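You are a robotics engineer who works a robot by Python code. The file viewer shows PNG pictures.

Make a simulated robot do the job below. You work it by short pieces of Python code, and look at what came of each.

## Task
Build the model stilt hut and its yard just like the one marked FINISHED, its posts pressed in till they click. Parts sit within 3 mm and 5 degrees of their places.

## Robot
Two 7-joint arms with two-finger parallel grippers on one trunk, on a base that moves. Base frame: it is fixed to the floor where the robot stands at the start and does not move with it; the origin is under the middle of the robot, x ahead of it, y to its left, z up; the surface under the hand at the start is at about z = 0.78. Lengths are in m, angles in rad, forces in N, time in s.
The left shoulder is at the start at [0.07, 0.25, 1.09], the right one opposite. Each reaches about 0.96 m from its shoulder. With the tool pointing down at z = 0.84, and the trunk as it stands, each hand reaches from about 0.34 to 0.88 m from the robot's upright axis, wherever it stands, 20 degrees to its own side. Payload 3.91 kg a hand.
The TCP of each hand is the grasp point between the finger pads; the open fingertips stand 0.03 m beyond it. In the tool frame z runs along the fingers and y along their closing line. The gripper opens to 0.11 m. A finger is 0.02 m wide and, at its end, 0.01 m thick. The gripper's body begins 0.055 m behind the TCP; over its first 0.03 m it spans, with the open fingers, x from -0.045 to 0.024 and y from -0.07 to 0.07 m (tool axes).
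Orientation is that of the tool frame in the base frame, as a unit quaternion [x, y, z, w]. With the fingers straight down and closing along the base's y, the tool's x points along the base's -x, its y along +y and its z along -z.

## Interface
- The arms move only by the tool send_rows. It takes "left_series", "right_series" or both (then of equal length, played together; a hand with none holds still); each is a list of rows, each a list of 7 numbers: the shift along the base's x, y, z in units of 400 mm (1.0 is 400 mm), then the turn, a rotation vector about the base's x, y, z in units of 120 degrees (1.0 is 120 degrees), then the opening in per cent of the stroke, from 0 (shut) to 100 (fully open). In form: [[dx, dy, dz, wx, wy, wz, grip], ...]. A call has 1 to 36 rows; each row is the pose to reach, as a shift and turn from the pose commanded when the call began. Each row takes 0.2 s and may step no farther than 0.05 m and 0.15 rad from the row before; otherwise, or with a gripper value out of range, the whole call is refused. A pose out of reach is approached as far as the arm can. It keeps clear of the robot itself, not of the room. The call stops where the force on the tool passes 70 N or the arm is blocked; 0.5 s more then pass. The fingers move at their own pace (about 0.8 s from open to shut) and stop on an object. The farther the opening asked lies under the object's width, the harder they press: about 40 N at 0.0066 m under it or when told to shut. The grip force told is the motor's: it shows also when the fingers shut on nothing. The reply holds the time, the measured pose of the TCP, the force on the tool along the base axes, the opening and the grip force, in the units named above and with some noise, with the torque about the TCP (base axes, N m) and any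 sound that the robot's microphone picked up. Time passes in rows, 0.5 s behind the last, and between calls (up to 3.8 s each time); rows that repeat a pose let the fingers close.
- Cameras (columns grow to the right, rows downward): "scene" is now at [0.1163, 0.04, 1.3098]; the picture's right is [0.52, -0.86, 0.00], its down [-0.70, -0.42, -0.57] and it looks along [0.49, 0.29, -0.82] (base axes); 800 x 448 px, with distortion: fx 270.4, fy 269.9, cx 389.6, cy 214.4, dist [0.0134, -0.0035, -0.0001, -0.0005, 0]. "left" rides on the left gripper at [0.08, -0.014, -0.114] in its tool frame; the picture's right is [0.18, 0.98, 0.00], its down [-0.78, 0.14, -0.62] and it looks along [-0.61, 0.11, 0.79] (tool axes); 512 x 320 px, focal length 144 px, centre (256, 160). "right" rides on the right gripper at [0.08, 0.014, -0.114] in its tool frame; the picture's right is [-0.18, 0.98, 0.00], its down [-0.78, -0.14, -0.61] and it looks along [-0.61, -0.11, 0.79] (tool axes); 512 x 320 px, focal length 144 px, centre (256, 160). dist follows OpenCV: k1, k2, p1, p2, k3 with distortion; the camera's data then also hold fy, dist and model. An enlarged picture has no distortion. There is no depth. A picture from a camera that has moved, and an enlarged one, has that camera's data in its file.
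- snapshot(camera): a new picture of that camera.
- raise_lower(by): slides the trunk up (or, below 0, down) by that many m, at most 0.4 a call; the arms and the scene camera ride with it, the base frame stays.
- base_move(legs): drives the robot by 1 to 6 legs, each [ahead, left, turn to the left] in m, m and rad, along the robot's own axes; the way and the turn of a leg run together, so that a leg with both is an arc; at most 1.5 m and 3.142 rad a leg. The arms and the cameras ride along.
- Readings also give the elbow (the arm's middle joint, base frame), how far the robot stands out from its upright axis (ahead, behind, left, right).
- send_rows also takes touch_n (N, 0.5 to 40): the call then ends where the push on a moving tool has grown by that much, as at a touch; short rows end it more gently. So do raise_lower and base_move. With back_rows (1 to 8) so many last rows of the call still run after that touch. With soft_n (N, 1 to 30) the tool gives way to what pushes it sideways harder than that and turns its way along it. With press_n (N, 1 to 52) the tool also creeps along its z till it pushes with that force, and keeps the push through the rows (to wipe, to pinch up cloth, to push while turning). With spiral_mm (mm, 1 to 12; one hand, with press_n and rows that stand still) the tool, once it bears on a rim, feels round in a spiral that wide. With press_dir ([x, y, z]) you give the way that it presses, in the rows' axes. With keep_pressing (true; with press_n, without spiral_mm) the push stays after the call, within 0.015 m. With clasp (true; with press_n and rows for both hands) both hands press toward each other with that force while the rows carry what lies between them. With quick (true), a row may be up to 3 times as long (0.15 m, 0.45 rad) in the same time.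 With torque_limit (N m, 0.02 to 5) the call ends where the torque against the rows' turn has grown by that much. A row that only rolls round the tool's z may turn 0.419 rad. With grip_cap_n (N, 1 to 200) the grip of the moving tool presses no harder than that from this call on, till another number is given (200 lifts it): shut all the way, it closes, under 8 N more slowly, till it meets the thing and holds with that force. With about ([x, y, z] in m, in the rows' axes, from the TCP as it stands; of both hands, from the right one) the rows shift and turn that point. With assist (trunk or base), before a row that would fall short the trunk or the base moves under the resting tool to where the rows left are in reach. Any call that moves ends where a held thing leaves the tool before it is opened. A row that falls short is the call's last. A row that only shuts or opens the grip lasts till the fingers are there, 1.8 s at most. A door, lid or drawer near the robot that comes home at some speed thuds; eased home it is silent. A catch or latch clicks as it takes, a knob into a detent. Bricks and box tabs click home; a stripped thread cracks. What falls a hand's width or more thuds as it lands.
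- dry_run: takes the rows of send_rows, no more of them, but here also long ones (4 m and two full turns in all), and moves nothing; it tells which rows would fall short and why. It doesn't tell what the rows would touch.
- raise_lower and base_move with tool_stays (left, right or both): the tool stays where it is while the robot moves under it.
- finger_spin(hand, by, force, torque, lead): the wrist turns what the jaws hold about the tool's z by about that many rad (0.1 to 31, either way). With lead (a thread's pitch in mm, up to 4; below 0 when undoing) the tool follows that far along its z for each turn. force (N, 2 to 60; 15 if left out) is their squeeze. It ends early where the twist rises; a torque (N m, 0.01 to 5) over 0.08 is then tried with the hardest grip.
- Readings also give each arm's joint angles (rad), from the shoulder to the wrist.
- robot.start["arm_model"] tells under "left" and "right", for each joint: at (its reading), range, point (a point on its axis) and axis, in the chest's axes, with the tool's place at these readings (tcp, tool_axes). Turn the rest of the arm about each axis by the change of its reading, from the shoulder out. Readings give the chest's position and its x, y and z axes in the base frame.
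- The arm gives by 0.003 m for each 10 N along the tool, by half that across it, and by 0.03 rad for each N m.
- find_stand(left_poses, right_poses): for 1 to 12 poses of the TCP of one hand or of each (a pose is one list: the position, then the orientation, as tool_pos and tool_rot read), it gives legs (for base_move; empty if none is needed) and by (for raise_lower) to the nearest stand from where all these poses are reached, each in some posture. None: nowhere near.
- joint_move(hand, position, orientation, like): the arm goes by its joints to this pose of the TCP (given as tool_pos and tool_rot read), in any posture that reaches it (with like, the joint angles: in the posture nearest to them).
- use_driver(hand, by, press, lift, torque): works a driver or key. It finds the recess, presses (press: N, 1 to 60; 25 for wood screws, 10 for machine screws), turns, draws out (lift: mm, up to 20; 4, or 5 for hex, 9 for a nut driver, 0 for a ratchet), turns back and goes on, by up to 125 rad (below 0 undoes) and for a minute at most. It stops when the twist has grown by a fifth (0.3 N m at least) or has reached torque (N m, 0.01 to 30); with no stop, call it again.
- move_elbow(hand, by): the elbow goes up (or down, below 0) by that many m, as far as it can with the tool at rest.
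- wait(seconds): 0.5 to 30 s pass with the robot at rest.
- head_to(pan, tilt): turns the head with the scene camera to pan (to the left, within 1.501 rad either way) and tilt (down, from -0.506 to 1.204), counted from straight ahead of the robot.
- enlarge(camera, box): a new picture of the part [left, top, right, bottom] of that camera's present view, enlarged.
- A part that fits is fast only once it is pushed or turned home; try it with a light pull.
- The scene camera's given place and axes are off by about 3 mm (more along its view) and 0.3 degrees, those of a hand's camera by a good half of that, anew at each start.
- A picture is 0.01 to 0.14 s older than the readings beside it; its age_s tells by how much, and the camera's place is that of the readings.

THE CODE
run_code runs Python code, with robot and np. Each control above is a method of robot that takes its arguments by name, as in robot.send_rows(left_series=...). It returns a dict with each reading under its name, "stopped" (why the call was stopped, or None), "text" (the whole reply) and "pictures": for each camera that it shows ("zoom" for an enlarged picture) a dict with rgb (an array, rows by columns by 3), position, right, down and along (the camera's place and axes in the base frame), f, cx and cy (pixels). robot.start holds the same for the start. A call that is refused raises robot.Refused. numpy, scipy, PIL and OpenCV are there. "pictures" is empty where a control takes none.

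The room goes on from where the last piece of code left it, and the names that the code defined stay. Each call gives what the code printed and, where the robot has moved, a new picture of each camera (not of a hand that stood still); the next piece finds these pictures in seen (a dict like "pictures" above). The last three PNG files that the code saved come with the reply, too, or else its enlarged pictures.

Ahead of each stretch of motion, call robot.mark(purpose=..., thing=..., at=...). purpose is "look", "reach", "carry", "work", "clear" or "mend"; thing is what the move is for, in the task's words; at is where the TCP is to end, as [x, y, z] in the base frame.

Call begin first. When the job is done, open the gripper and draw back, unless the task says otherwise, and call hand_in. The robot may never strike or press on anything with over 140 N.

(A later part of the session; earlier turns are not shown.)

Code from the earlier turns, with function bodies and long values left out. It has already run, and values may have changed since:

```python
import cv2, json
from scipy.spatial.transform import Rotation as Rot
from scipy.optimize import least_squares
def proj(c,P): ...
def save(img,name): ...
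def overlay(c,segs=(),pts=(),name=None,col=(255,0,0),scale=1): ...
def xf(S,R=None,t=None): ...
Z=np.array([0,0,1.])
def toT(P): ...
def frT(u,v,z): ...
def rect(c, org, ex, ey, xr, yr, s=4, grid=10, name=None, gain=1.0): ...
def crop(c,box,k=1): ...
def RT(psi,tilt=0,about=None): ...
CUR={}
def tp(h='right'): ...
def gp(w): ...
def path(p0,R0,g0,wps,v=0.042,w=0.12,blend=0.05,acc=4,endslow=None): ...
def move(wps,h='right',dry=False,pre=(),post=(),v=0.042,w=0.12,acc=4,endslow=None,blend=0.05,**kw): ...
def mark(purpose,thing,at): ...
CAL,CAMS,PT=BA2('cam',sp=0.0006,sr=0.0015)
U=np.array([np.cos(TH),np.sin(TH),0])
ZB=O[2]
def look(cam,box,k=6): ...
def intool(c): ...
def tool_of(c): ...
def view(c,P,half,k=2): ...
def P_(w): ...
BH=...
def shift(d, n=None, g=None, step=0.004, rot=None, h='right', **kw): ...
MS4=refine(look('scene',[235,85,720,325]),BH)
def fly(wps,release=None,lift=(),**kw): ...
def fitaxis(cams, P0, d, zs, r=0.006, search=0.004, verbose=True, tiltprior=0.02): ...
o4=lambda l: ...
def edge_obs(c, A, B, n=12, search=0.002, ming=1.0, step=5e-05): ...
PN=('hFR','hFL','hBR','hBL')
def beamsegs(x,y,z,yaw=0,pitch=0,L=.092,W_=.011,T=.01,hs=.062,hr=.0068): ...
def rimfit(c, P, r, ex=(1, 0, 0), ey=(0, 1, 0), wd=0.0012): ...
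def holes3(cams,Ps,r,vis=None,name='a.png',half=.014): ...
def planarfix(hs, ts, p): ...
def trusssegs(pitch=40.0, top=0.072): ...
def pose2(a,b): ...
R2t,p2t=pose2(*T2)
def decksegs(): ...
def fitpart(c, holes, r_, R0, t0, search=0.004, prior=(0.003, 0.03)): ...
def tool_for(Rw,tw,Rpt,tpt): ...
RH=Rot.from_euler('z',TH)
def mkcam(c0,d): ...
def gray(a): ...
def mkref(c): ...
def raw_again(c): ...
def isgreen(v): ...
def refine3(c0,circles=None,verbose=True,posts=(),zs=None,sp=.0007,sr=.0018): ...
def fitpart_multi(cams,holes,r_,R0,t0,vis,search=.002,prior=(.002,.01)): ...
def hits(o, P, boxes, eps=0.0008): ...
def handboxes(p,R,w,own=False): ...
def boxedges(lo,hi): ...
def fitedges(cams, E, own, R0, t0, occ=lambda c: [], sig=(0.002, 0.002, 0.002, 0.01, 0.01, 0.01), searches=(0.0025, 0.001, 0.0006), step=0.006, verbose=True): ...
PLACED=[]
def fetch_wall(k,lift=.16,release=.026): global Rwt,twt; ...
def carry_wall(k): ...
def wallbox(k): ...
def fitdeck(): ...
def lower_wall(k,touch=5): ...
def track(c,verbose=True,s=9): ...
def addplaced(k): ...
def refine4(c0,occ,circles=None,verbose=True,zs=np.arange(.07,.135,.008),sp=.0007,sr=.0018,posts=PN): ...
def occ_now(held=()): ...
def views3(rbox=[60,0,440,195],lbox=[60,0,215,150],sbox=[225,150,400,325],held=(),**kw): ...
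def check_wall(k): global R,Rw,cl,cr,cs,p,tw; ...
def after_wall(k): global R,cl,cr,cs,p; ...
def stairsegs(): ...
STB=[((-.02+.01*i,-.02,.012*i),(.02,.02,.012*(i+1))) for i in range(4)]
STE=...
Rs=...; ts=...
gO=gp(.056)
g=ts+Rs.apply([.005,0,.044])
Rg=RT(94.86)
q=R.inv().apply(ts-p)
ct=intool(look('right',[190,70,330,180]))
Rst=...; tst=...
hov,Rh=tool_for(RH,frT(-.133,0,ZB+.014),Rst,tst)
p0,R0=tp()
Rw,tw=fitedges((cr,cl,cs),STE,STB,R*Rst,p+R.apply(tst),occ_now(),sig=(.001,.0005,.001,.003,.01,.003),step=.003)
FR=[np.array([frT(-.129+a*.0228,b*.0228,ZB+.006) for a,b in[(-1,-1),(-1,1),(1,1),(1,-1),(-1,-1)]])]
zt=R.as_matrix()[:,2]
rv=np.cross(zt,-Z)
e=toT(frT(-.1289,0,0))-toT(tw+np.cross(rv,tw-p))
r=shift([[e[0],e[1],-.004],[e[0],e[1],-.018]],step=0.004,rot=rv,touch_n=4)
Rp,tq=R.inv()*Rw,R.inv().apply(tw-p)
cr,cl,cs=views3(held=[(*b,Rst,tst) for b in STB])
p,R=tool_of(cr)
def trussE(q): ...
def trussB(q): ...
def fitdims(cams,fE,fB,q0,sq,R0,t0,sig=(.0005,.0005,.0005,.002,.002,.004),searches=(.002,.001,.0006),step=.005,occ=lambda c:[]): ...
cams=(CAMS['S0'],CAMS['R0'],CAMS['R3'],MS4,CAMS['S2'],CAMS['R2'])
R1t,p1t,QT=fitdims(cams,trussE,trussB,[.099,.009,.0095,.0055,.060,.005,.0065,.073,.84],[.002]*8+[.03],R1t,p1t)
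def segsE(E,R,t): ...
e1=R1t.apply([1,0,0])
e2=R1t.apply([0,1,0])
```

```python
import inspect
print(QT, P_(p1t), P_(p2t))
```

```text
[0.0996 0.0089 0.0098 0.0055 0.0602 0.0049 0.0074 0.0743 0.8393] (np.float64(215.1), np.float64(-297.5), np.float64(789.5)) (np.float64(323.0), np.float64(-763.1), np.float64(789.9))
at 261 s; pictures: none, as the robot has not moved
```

```python
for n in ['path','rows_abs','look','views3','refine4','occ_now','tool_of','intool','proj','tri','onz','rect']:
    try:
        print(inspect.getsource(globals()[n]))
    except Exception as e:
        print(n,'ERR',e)
cs=look('scene'); cl=look('left'); cr=look('right')
save(cs['rgb'],'a.png'); save(cv2.resize(cl['rgb'],None,fx=2,fy=2),'b.png'); save(cv2.resize(cr['rgb'],None,fx=2,fy=2),'c.png')
```

```text
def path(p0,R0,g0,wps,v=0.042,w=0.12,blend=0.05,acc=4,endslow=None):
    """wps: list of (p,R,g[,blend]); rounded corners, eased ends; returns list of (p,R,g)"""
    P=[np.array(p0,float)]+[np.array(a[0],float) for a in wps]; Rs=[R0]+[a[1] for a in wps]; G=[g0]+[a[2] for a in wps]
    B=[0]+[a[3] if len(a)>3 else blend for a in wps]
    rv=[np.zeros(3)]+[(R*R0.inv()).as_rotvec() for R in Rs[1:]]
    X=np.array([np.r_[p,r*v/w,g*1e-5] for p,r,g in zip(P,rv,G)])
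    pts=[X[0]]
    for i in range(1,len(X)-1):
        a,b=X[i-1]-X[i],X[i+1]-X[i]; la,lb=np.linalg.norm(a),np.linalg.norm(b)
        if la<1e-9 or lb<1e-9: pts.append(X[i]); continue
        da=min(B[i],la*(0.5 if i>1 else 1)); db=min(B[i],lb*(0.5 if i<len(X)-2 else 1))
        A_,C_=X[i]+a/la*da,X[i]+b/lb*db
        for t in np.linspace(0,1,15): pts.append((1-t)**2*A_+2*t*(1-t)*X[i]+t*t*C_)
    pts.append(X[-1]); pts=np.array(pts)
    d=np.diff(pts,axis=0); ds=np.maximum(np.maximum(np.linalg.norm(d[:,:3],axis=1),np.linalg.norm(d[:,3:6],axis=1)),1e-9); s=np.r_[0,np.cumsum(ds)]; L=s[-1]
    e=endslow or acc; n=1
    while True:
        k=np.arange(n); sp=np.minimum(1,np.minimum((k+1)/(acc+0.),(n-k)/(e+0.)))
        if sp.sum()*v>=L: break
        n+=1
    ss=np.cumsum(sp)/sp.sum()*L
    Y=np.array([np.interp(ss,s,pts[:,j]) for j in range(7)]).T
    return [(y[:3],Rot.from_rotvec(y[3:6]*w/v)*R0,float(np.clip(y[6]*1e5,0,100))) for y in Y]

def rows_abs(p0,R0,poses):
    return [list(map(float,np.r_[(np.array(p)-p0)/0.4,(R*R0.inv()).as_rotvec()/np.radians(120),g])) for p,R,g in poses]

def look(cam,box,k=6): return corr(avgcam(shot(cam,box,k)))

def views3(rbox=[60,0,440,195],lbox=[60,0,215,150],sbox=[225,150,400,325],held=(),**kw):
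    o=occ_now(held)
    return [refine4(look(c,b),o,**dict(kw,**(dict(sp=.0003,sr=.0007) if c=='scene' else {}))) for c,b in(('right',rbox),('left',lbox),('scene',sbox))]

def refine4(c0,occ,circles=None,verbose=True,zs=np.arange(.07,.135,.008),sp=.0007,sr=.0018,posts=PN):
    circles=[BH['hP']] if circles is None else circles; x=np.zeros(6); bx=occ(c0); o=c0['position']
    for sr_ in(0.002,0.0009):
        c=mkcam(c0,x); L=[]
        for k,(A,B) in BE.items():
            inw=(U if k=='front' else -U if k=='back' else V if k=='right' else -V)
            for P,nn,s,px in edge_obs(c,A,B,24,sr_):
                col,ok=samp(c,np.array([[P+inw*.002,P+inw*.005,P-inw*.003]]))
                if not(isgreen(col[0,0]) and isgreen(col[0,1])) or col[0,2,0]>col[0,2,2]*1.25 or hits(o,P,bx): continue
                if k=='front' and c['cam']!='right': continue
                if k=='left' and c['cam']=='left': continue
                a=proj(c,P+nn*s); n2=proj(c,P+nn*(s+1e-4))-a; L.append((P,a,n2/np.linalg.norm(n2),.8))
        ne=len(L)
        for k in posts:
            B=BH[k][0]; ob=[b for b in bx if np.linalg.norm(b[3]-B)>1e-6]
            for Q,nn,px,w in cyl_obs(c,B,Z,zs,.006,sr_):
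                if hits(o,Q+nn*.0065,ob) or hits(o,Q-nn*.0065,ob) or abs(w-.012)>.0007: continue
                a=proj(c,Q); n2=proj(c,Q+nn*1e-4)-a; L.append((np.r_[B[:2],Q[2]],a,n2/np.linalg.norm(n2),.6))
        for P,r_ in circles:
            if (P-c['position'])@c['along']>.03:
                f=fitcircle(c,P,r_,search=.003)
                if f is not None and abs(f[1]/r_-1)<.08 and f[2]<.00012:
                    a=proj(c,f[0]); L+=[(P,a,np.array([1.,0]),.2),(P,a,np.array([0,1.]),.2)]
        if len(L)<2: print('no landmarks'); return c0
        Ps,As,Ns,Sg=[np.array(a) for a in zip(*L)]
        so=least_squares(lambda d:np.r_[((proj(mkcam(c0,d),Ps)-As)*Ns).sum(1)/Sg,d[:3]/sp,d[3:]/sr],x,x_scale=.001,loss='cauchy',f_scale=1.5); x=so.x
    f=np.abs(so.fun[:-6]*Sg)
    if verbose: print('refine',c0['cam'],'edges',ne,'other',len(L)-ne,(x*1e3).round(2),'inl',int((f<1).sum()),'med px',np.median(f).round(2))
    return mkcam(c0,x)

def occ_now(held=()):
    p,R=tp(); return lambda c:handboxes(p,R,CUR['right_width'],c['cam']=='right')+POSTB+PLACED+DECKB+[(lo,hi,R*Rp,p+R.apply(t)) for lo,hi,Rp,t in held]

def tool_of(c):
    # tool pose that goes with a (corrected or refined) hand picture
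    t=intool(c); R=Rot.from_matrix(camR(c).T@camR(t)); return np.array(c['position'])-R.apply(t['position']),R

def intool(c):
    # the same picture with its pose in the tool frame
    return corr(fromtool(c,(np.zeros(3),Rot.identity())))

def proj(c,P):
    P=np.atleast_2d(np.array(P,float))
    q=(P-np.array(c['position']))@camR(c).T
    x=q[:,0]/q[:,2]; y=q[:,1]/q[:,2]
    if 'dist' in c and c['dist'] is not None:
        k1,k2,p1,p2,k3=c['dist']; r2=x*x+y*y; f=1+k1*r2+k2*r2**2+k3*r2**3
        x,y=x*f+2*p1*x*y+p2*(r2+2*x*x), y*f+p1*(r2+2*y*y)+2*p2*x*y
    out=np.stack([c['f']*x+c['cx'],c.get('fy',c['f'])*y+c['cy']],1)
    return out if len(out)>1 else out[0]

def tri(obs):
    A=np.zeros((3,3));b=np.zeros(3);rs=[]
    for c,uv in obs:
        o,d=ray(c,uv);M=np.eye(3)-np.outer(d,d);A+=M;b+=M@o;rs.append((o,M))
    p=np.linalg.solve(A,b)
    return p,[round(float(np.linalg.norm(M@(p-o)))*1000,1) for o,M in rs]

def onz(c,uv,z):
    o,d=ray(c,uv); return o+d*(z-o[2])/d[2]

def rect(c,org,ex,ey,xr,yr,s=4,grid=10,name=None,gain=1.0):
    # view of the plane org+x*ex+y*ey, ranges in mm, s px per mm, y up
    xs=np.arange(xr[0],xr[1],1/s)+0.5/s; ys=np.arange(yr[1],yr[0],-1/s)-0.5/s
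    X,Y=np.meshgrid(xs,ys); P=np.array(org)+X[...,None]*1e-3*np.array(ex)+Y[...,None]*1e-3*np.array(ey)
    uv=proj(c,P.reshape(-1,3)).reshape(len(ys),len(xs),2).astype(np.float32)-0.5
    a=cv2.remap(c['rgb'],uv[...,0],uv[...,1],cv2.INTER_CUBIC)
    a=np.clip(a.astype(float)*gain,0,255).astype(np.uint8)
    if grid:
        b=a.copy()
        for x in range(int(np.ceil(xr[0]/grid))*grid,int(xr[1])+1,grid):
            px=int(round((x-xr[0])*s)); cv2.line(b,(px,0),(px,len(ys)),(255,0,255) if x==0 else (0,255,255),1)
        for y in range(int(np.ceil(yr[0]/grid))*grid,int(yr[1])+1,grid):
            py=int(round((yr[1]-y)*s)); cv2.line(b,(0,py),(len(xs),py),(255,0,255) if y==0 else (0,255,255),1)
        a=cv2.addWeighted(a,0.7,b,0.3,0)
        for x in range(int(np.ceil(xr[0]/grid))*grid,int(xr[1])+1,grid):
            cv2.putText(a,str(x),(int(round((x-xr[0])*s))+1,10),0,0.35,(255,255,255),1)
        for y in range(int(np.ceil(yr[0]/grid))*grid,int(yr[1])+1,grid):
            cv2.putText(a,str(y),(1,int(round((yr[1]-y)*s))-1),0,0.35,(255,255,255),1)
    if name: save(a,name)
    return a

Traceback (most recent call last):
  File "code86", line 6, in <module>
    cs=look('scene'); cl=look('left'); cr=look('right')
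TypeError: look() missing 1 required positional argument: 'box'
at 261 s; pictures: none, as the robot has not moved
```

```python
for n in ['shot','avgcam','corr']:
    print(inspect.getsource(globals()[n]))
cs=look('scene',None); cl=look('left',None); cr=look('right',None)
save(cv2.resize(cs['rgb'],None,fx=1.6,fy=1.6),'a.png'); save(cv2.resize(cl['rgb'],None,fx=2,fy=2),'b.png'); save(cv2.resize(cr['rgb'],None,fx=2,fy=2),'c.png')
```

```text
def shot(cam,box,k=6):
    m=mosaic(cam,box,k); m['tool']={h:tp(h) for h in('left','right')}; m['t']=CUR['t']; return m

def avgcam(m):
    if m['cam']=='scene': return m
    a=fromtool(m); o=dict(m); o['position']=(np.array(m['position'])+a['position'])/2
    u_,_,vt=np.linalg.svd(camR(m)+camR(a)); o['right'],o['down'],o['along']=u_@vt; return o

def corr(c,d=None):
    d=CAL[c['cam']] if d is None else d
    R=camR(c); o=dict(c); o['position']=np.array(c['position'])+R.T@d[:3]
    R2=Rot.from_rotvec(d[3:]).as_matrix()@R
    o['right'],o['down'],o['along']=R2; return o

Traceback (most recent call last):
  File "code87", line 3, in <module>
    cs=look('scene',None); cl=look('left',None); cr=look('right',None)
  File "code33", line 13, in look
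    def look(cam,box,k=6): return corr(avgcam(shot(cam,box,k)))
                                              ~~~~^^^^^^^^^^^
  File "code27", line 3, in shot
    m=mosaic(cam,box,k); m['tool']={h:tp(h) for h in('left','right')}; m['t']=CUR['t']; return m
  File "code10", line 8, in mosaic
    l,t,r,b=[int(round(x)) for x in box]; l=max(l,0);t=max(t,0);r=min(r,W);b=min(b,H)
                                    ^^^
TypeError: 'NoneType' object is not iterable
at 261 s; pictures: none, as the robot has not moved
```

```python
cs=look('scene',[0,0,800,448],2); cl=look('left',[0,0,512,320],2); cr=look('right',[0,0,512,320],2)
save(cs['rgb'],'a.png'); save(cl['rgb'],'b.png'); save(cr['rgb'],'c.png')
```

```text
at 261 s; pictures: a.png, b.png, c.png
```

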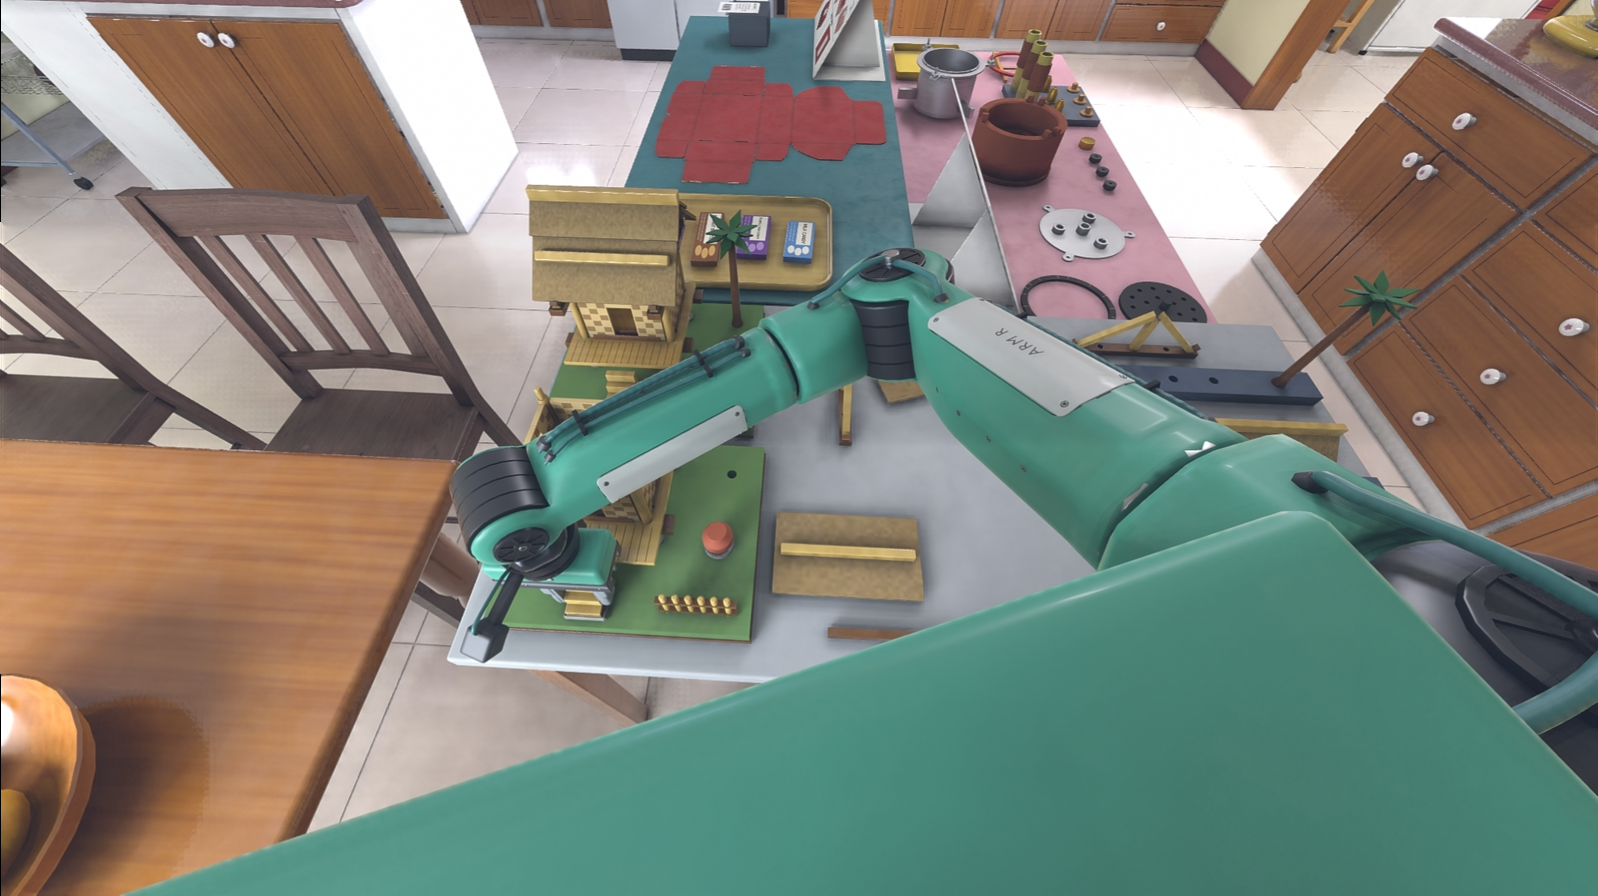

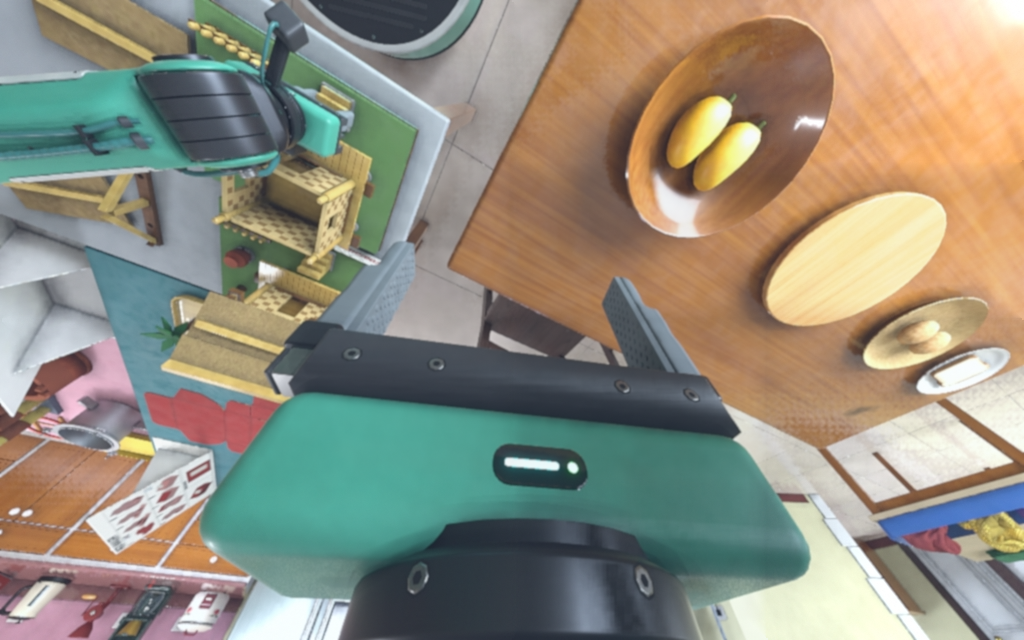

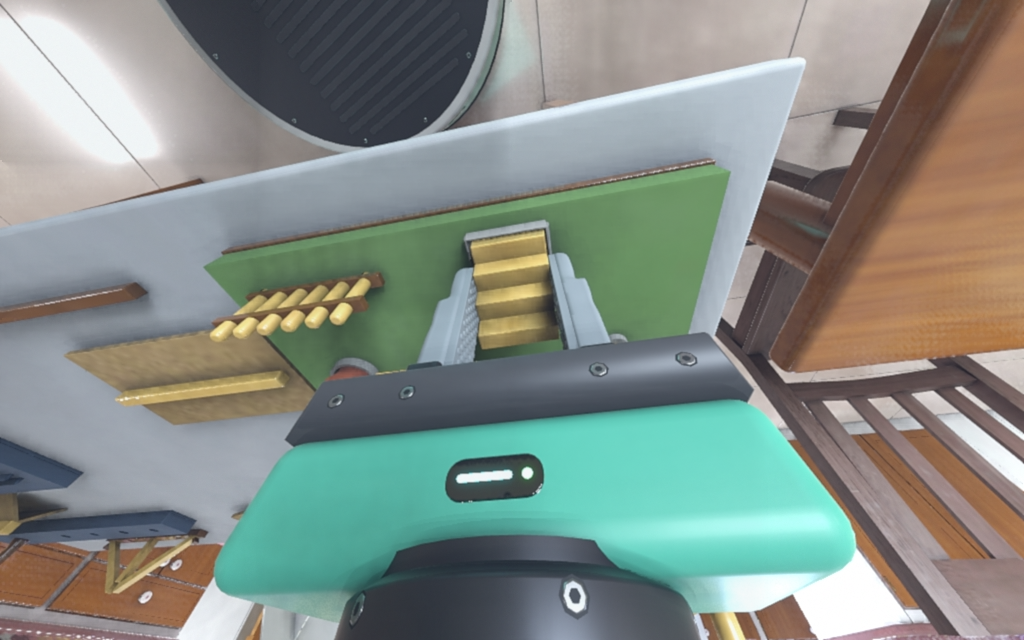

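```python
p0,R0=tp()
g=frT(0.2151,-0.2975,0.8575); Rg=RT(0.5)
mark('clear','stairs',p0+[0,0,0.15])
wps=[(frT(-0.130,-0.01,1.025),RT(0),gp(0.045),0.06),(frT(0.02,-0.14,1.02),Rg,gp(0.036),0.10),(frT(0.2151,-0.2975,0.96),Rg,gp(0.036),0.05),(g,Rg,gp(0.036))]
ps=path(p0+[0,0,0.04],R0,gp(0.054),wps,acc=3)
print(len(ps)); print([tuple(float(x) for x in P_(p[0])) for p in ps])
move(wps,pre=[(p0,R0,gp(0.054)),(p0+[0,0,0.015],R0,gp(0.054)),(p0+[0,0,0.04],R0,gp(0.054))],dry=True,acc=3)
```

```text
18
[(-129.7, -1.1, 902.8), (-129.8, -3.1, 930.1), (-129.7, -6.2, 971.2), (-119.5, -17.9, 1008.4), (-91.9, -43.0, 1023.3), (-60.8, -70.0, 1022.7), (-29.7, -96.8, 1021.0), (1.5, -123.4, 1017.7), (32.8, -149.6, 1012.5), (64.1, -175.4, 1005.5), (95.3, -200.8, 996.8), (126.4, -225.9, 987.3), (157.5, -251.0, 977.7), (188.4, -275.9, 966.9), (210.8, -294.1, 939.1), (215.1, -297.5, 898.6), (215.1, -297.5, 871.2), (215.1, -297.5, 857.5)]
21 rows: every row is in reach
at 261 s; pictures: scene
```

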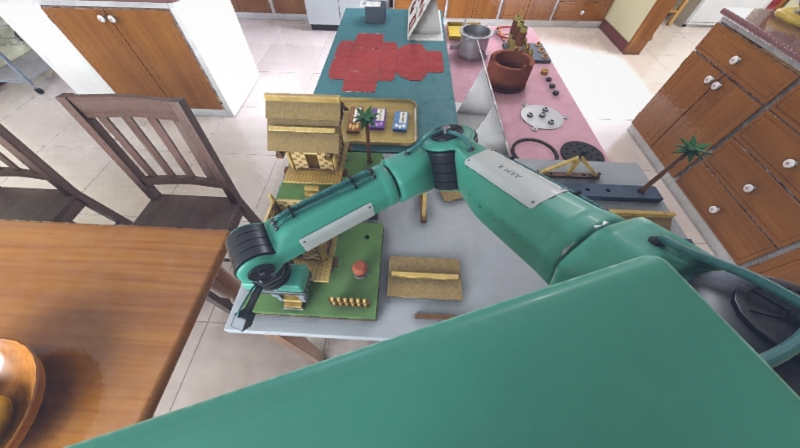

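```python
mark('reach','roof truss',g)
r=fly(wps,release=0.054,lift=(0.015,0.04),post=[(g,Rg,0)],endslow=4)
```

```text
22 rows: every row is in reach
t 266.6 stopped None | T [ 216.8 -297.6  857.7] psi 0.27 zdir [-0.0036  0.0043 -1.    ] | F [-0.4, -0.7, -0.4] M [0.01, 0.01, 0.02] w 0.0094 gf 40.4
   q [1.246, 0.817, -1.538, 1.639, 1.335, -1.379, 1.185] elbow [  63. -630. 1121.] ["right joints allow a turn about the tool's z of: [1.745, -4.189]"]
at 267 s; pictures: scene, right
```

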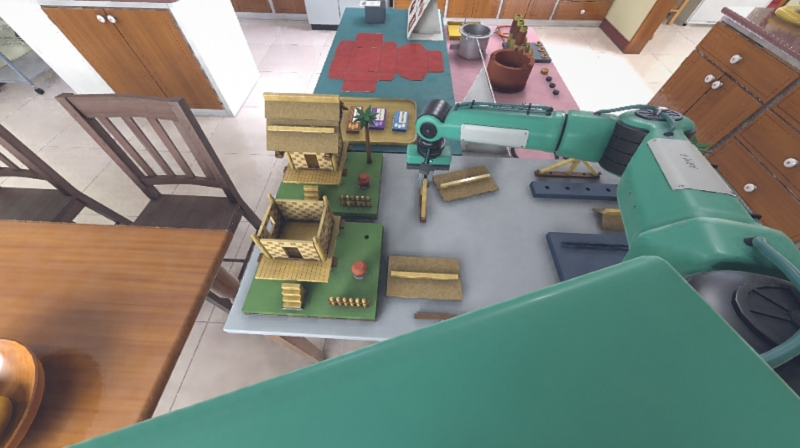

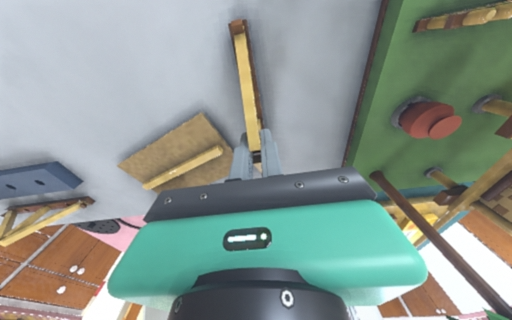

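```python
cs=look('scene',[210,80,520,340]); cl=look('left',[0,0,215,200]); cr=look('right',[100,0,512,320],4)
CAMS['S4raw'],CAMS['L4raw'],CAMS['R4raw']=cs,cl,cr
save(cs['rgb'],'a.png'); save(cl['rgb'],'b.png'); save(cr['rgb'],'c.png'); print(cs['rgb'].shape,cl['rgb'].shape,cr['rgb'].shape)
```

```text
(1550, 1846, 3) (1185, 1275, 3) (1280, 1648, 3)
at 267 s; pictures: a.png, b.png, c.png
```

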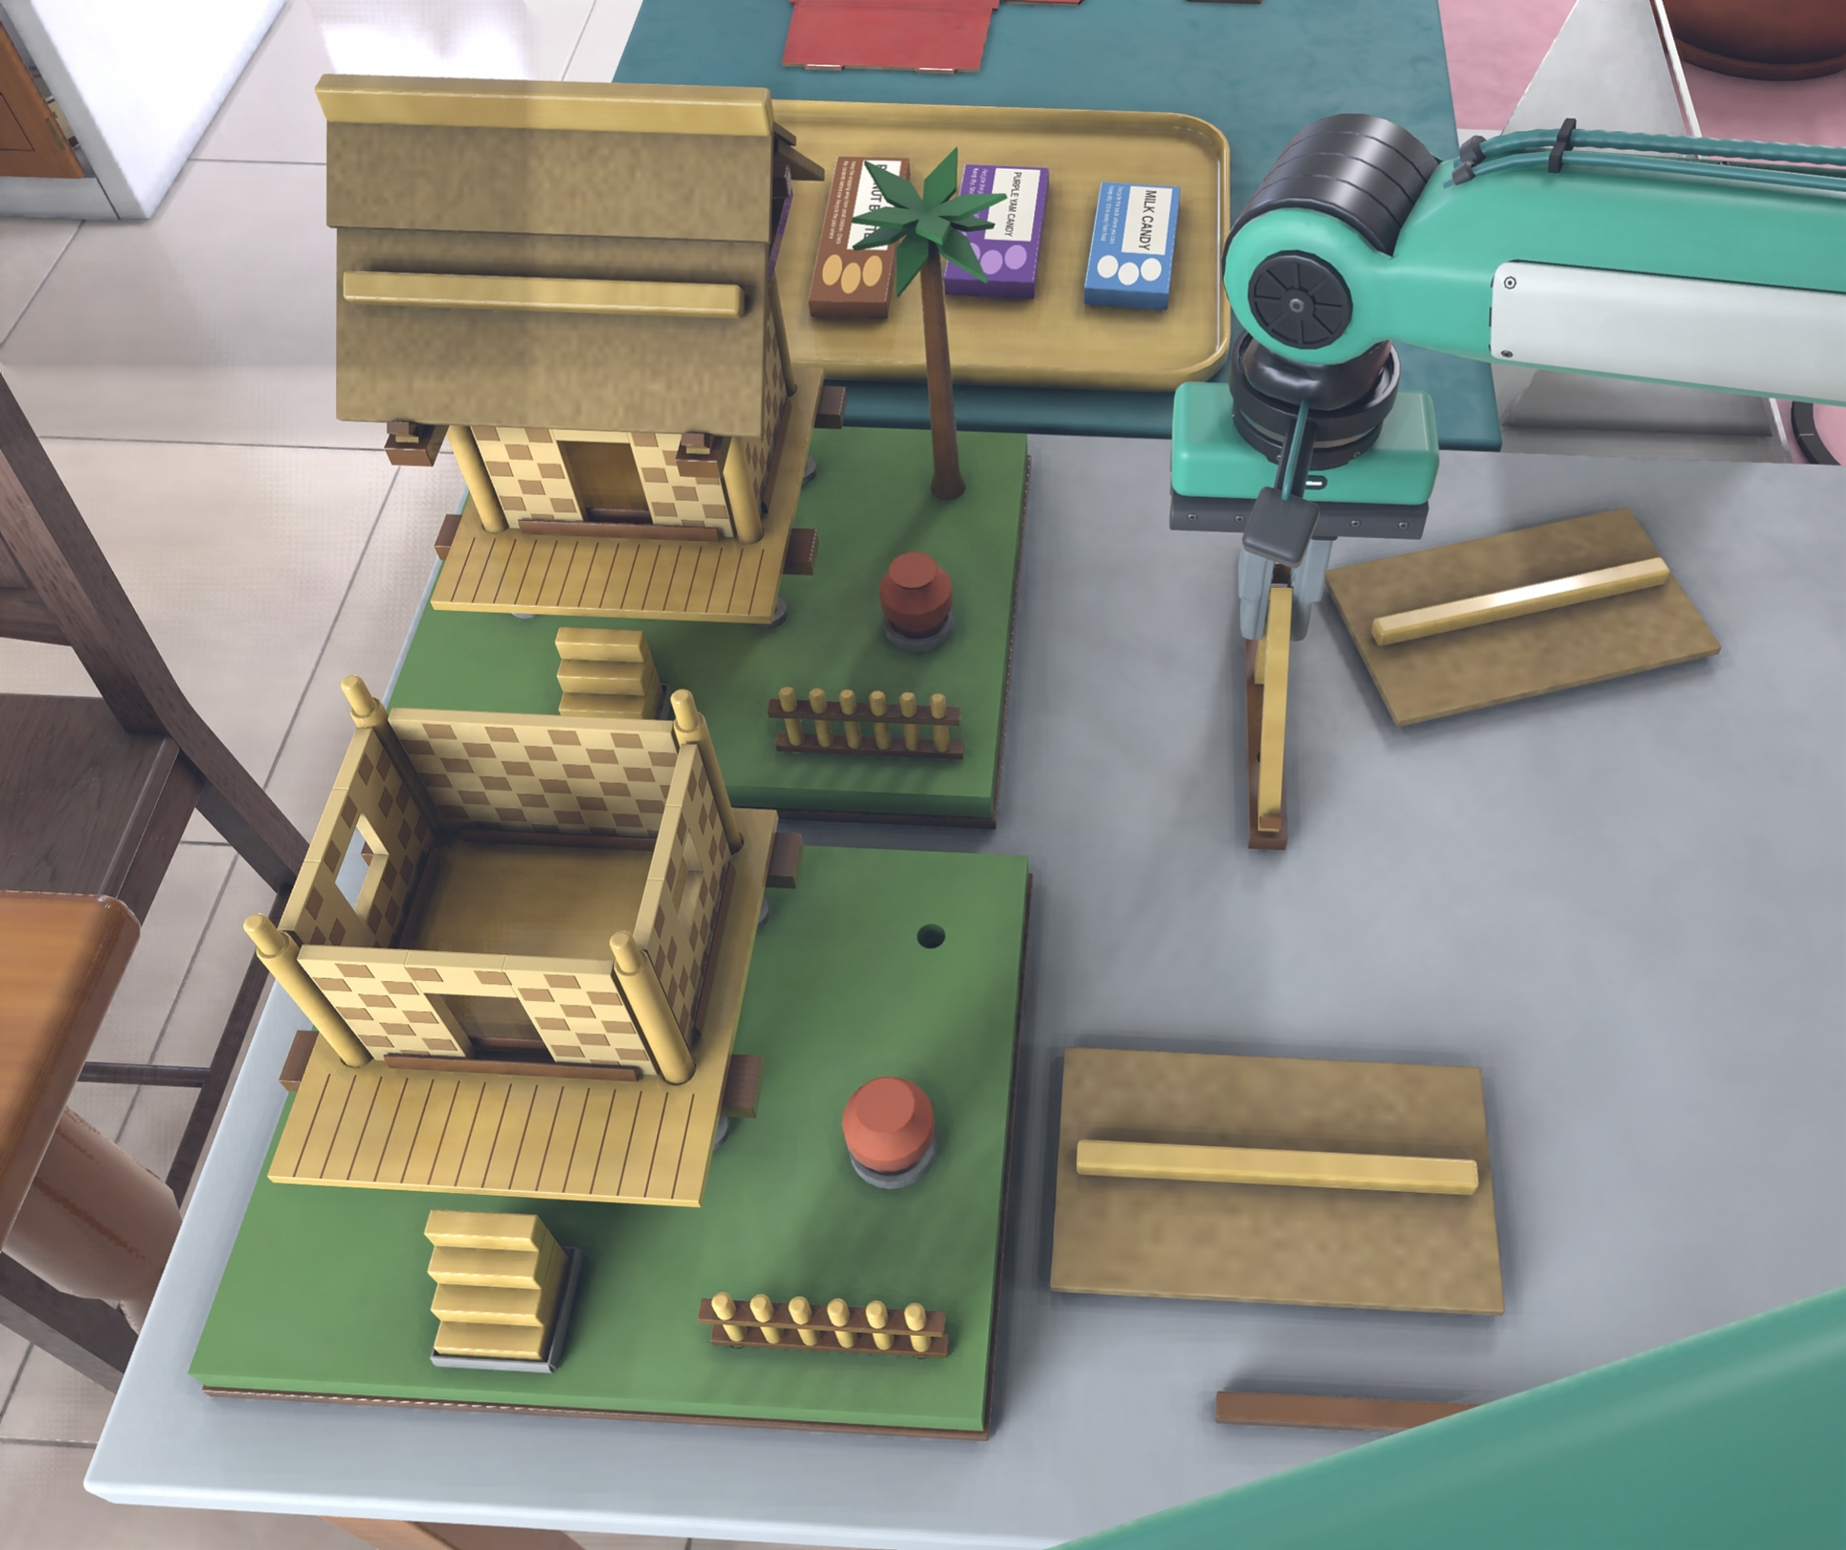

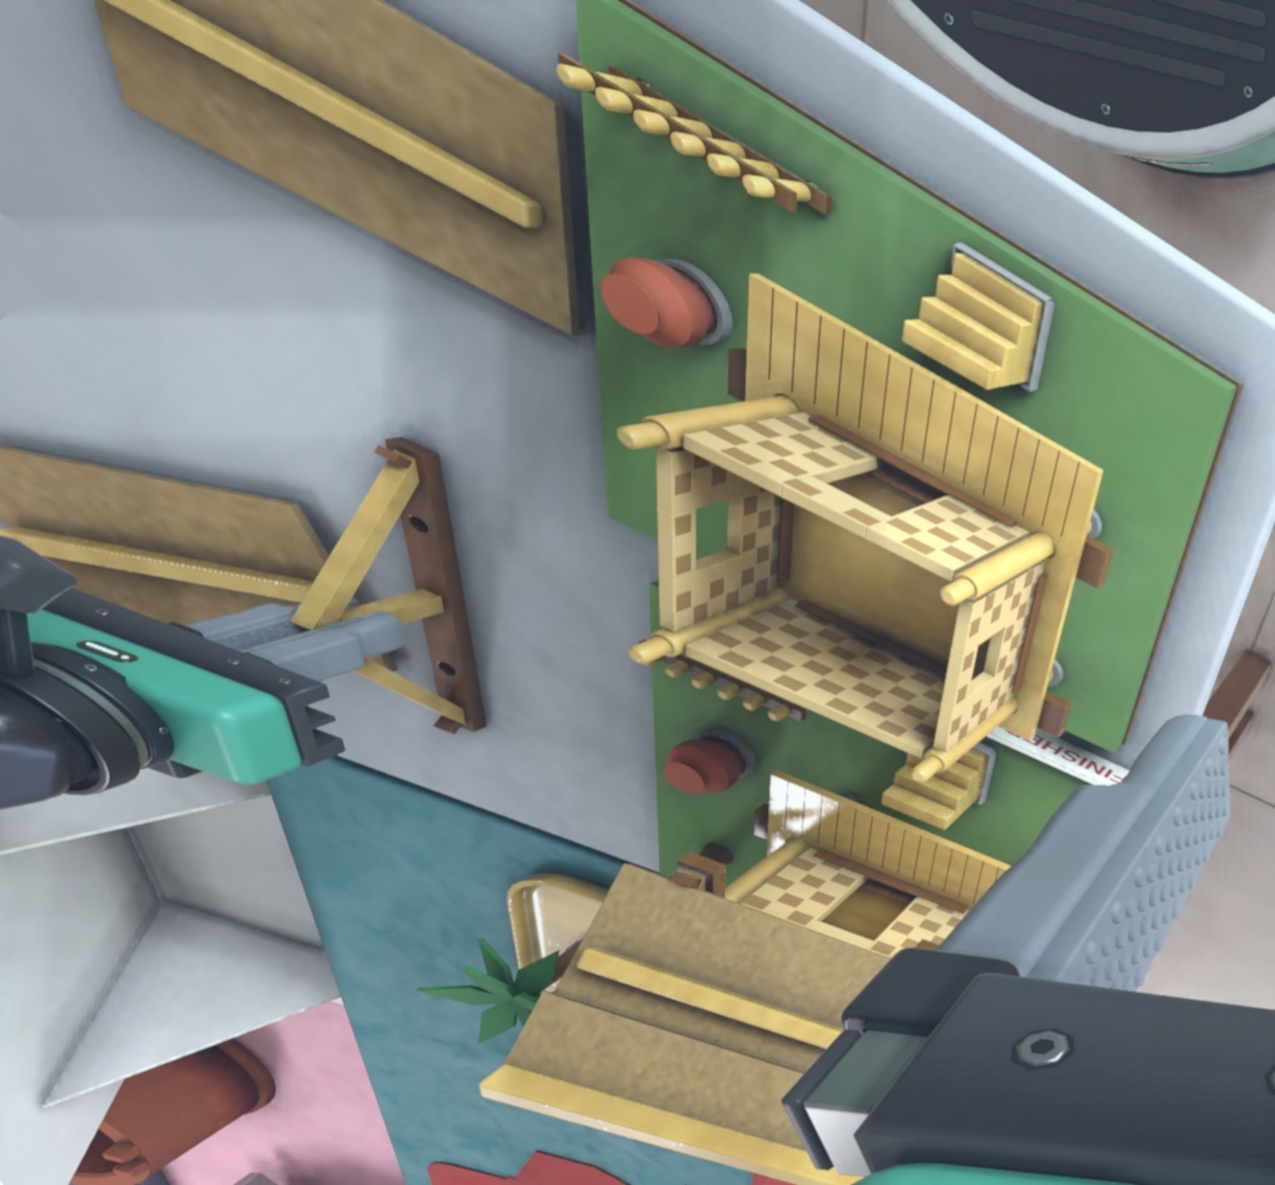

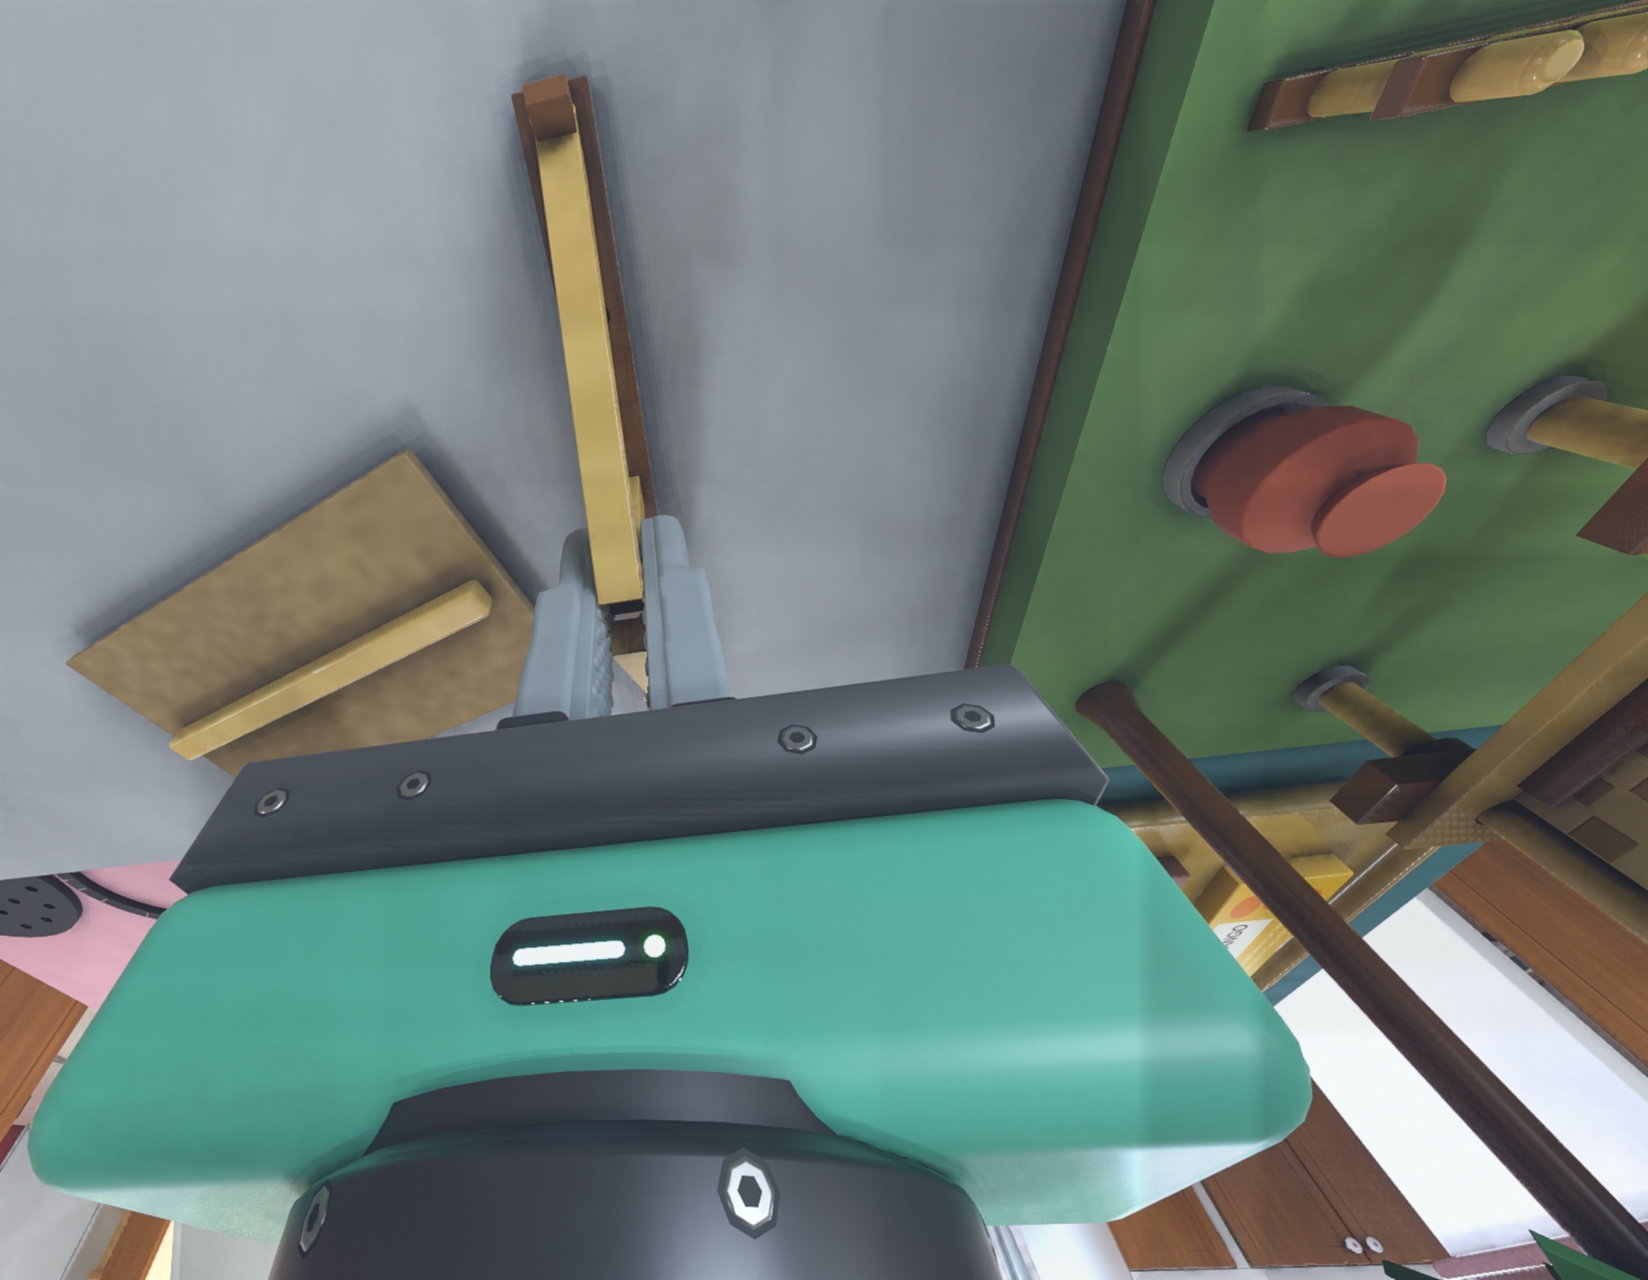

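```python
a=crop(cs,[820,1050,960,1200],4)['rgb']; b=crop(cs,[850,530,990,680],4)['rgb']
c=crop(cl,[590,230,750,380],4)['rgb']; d=crop(cl,[630,690,790,840],4)['rgb']
save(np.vstack([np.pad(np.hstack([a,b]),((0,0),(0,160),(0,0))),np.hstack([c,d])]),'a.png')
print([k for k in PT.keys()]); print(BH.keys(), PN); print(len(PLACED))
```

```text
['dc1', 'dc2', 'dc3', 'dc4', 'door_nr', 'hBL', 'hBR', 'hFL', 'hFR', 'hP', 'hb1a', 'hb1b', 'hd0', 'hd1', 'hd2', 'hd3', 'hf1', 'hf2', 'ht1a', 'ht1b', 'p1', 'p3', 'p4', 'plain_fl', 'plain_nl', 'plain_nr', 'ra1', 'ra2', 'ra3', 'rb1', 'rb2', 'rb3', 'rb4', 'w2', 'w3', 'winA_fl', 'winA_fr', 'winB_fl', 'winB_fr']
dict_keys(['hFR', 'hFL', 'hBL', 'hBR', 'hP', 'hf1', 'hf2']) ('hFR', 'hFL', 'hBR', 'hBL')
4
at 267 s; pictures: a.png
```

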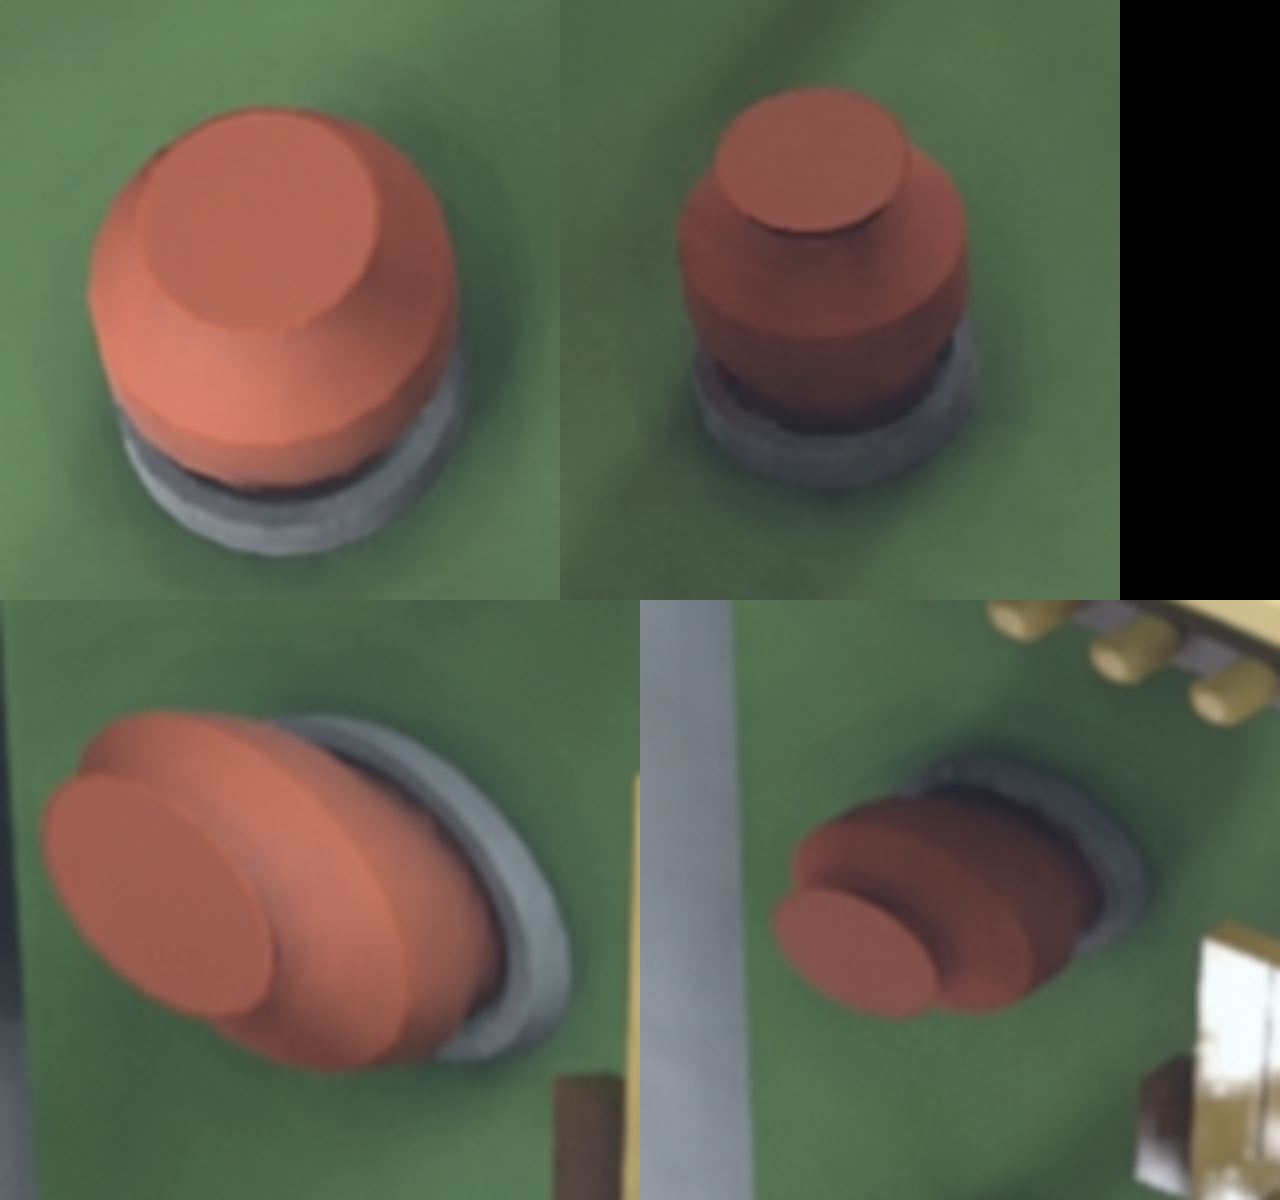

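```python
o=occ_now()
csr=refine4(cs,o,sp=.0003,sr=.0007); clr=refine4(cl,o); CAMS['S4'],CAMS['L4']=csr,clr
p,R=tp(); print(P_(p), P_(tool_of(cr)[0]))
occh=lambda c:handboxes(p,R,CUR['right_width'],c['cam']=='right')
Rf,tf,qf=fitdims([csr,clr,cr],trussE,trussB,QT,[1e-4]*8+[1e-3],R1t,p1t,sig=(.001,.001,.0005,.01,.005,.01),occ=occh)
print(P_(tf), (RH.inv()*Rf).as_rotvec() if isinstance(RH,Rot) else None)
ims=[overlay(view(c,tf+[0,0,.03],.115,700),segsE(trussE(qf),Rf,tf)) for c in (csr,clr)]
save(np.hstack(ims),'a.png')
save(overlay(crop(cr,[400,40,800,720],2),segsE(trussE(qf),Rf,tf)),'b.png')
pt,Rt_=tool_of(cr); Rpt=Rt_.inv()*Rf; tpt=Rt_.inv().apply(tf-pt); print('in tool',(tpt*1e3).round(2),Rpt.as_matrix().round(4))
PIN={}
for k in PN:
    B=BH[k][0]; PIN[k]=fitaxis([csr,clr],np.r_[B[:2],0.952],Z,np.arange(0.946,0.957,0.001),r=0.004,search=0.002,tiltprior=0.002)[0]; print(k,P_(B))
```

```text
refine scene edges 39 other 14 [-0.08  0.25 -0.25  0.15  0.28  0.24] inl 52 med px 0.12
refine left edges 24 other 12 [-0.1  -0.1  -0.19  0.97 -1.34 -0.41] inl 36 med px 0.17
(np.float64(216.8), np.float64(-297.6), np.float64(857.7)) (np.float64(217.5), np.float64(-297.6), np.float64(856.9))
fit [ 1.1   0.2  -0.48  2.42  2.99 -4.21] dims [ 99.67   8.85   9.85   5.44  60.24   5.23   7.44  74.85 840.03] [(110, 76), (190, 175), (102, 94)]
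(np.float64(216.2), np.float64(-297.3), np.float64(789.0)) [0.0007 0.0039 0.0056]
in tool [ 1.06  0.02 67.84] [[-1.      0.0002 -0.0002]
 [ 0.0002  1.      0.0036]
 [ 0.0002  0.0036 -1.    ]]
axis at [-51.99 -62.02 952.  ] lean(u,v) mrad [-0.3  0.9] [(12, -0.02, 0.07), (12, -0.0, 0.02)]
hFR (np.float64(-52.0), np.float64(-62.0), np.float64(804.8))
axis at [-51.9   61.95 952.  ] lean(u,v) mrad [-0.3  0.2] [(12, -0.01, 0.02), (12, 0.0, 0.01)]
hFL (np.float64(-52.0), np.float64(62.0), np.float64(804.8))
axis at [ 52.11 -61.97 952.  ] lean(u,v) mrad [-0.1  0.6] [(11, -0.01, 0.02), (12, -0.01, 0.01)]
hBR (np.float64(52.0), np.float64(-62.0), np.float64(804.8))
axis at [ 52.01  62.02 952.  ] lean(u,v) mrad [-0.2  0.3] [(12, -0.02, 0.02), (12, -0.01, 0.03)]
hBL (np.float64(52.0), np.float64(62.0), np.float64(804.8))
at 267 s; pictures: a.png, b.png
```

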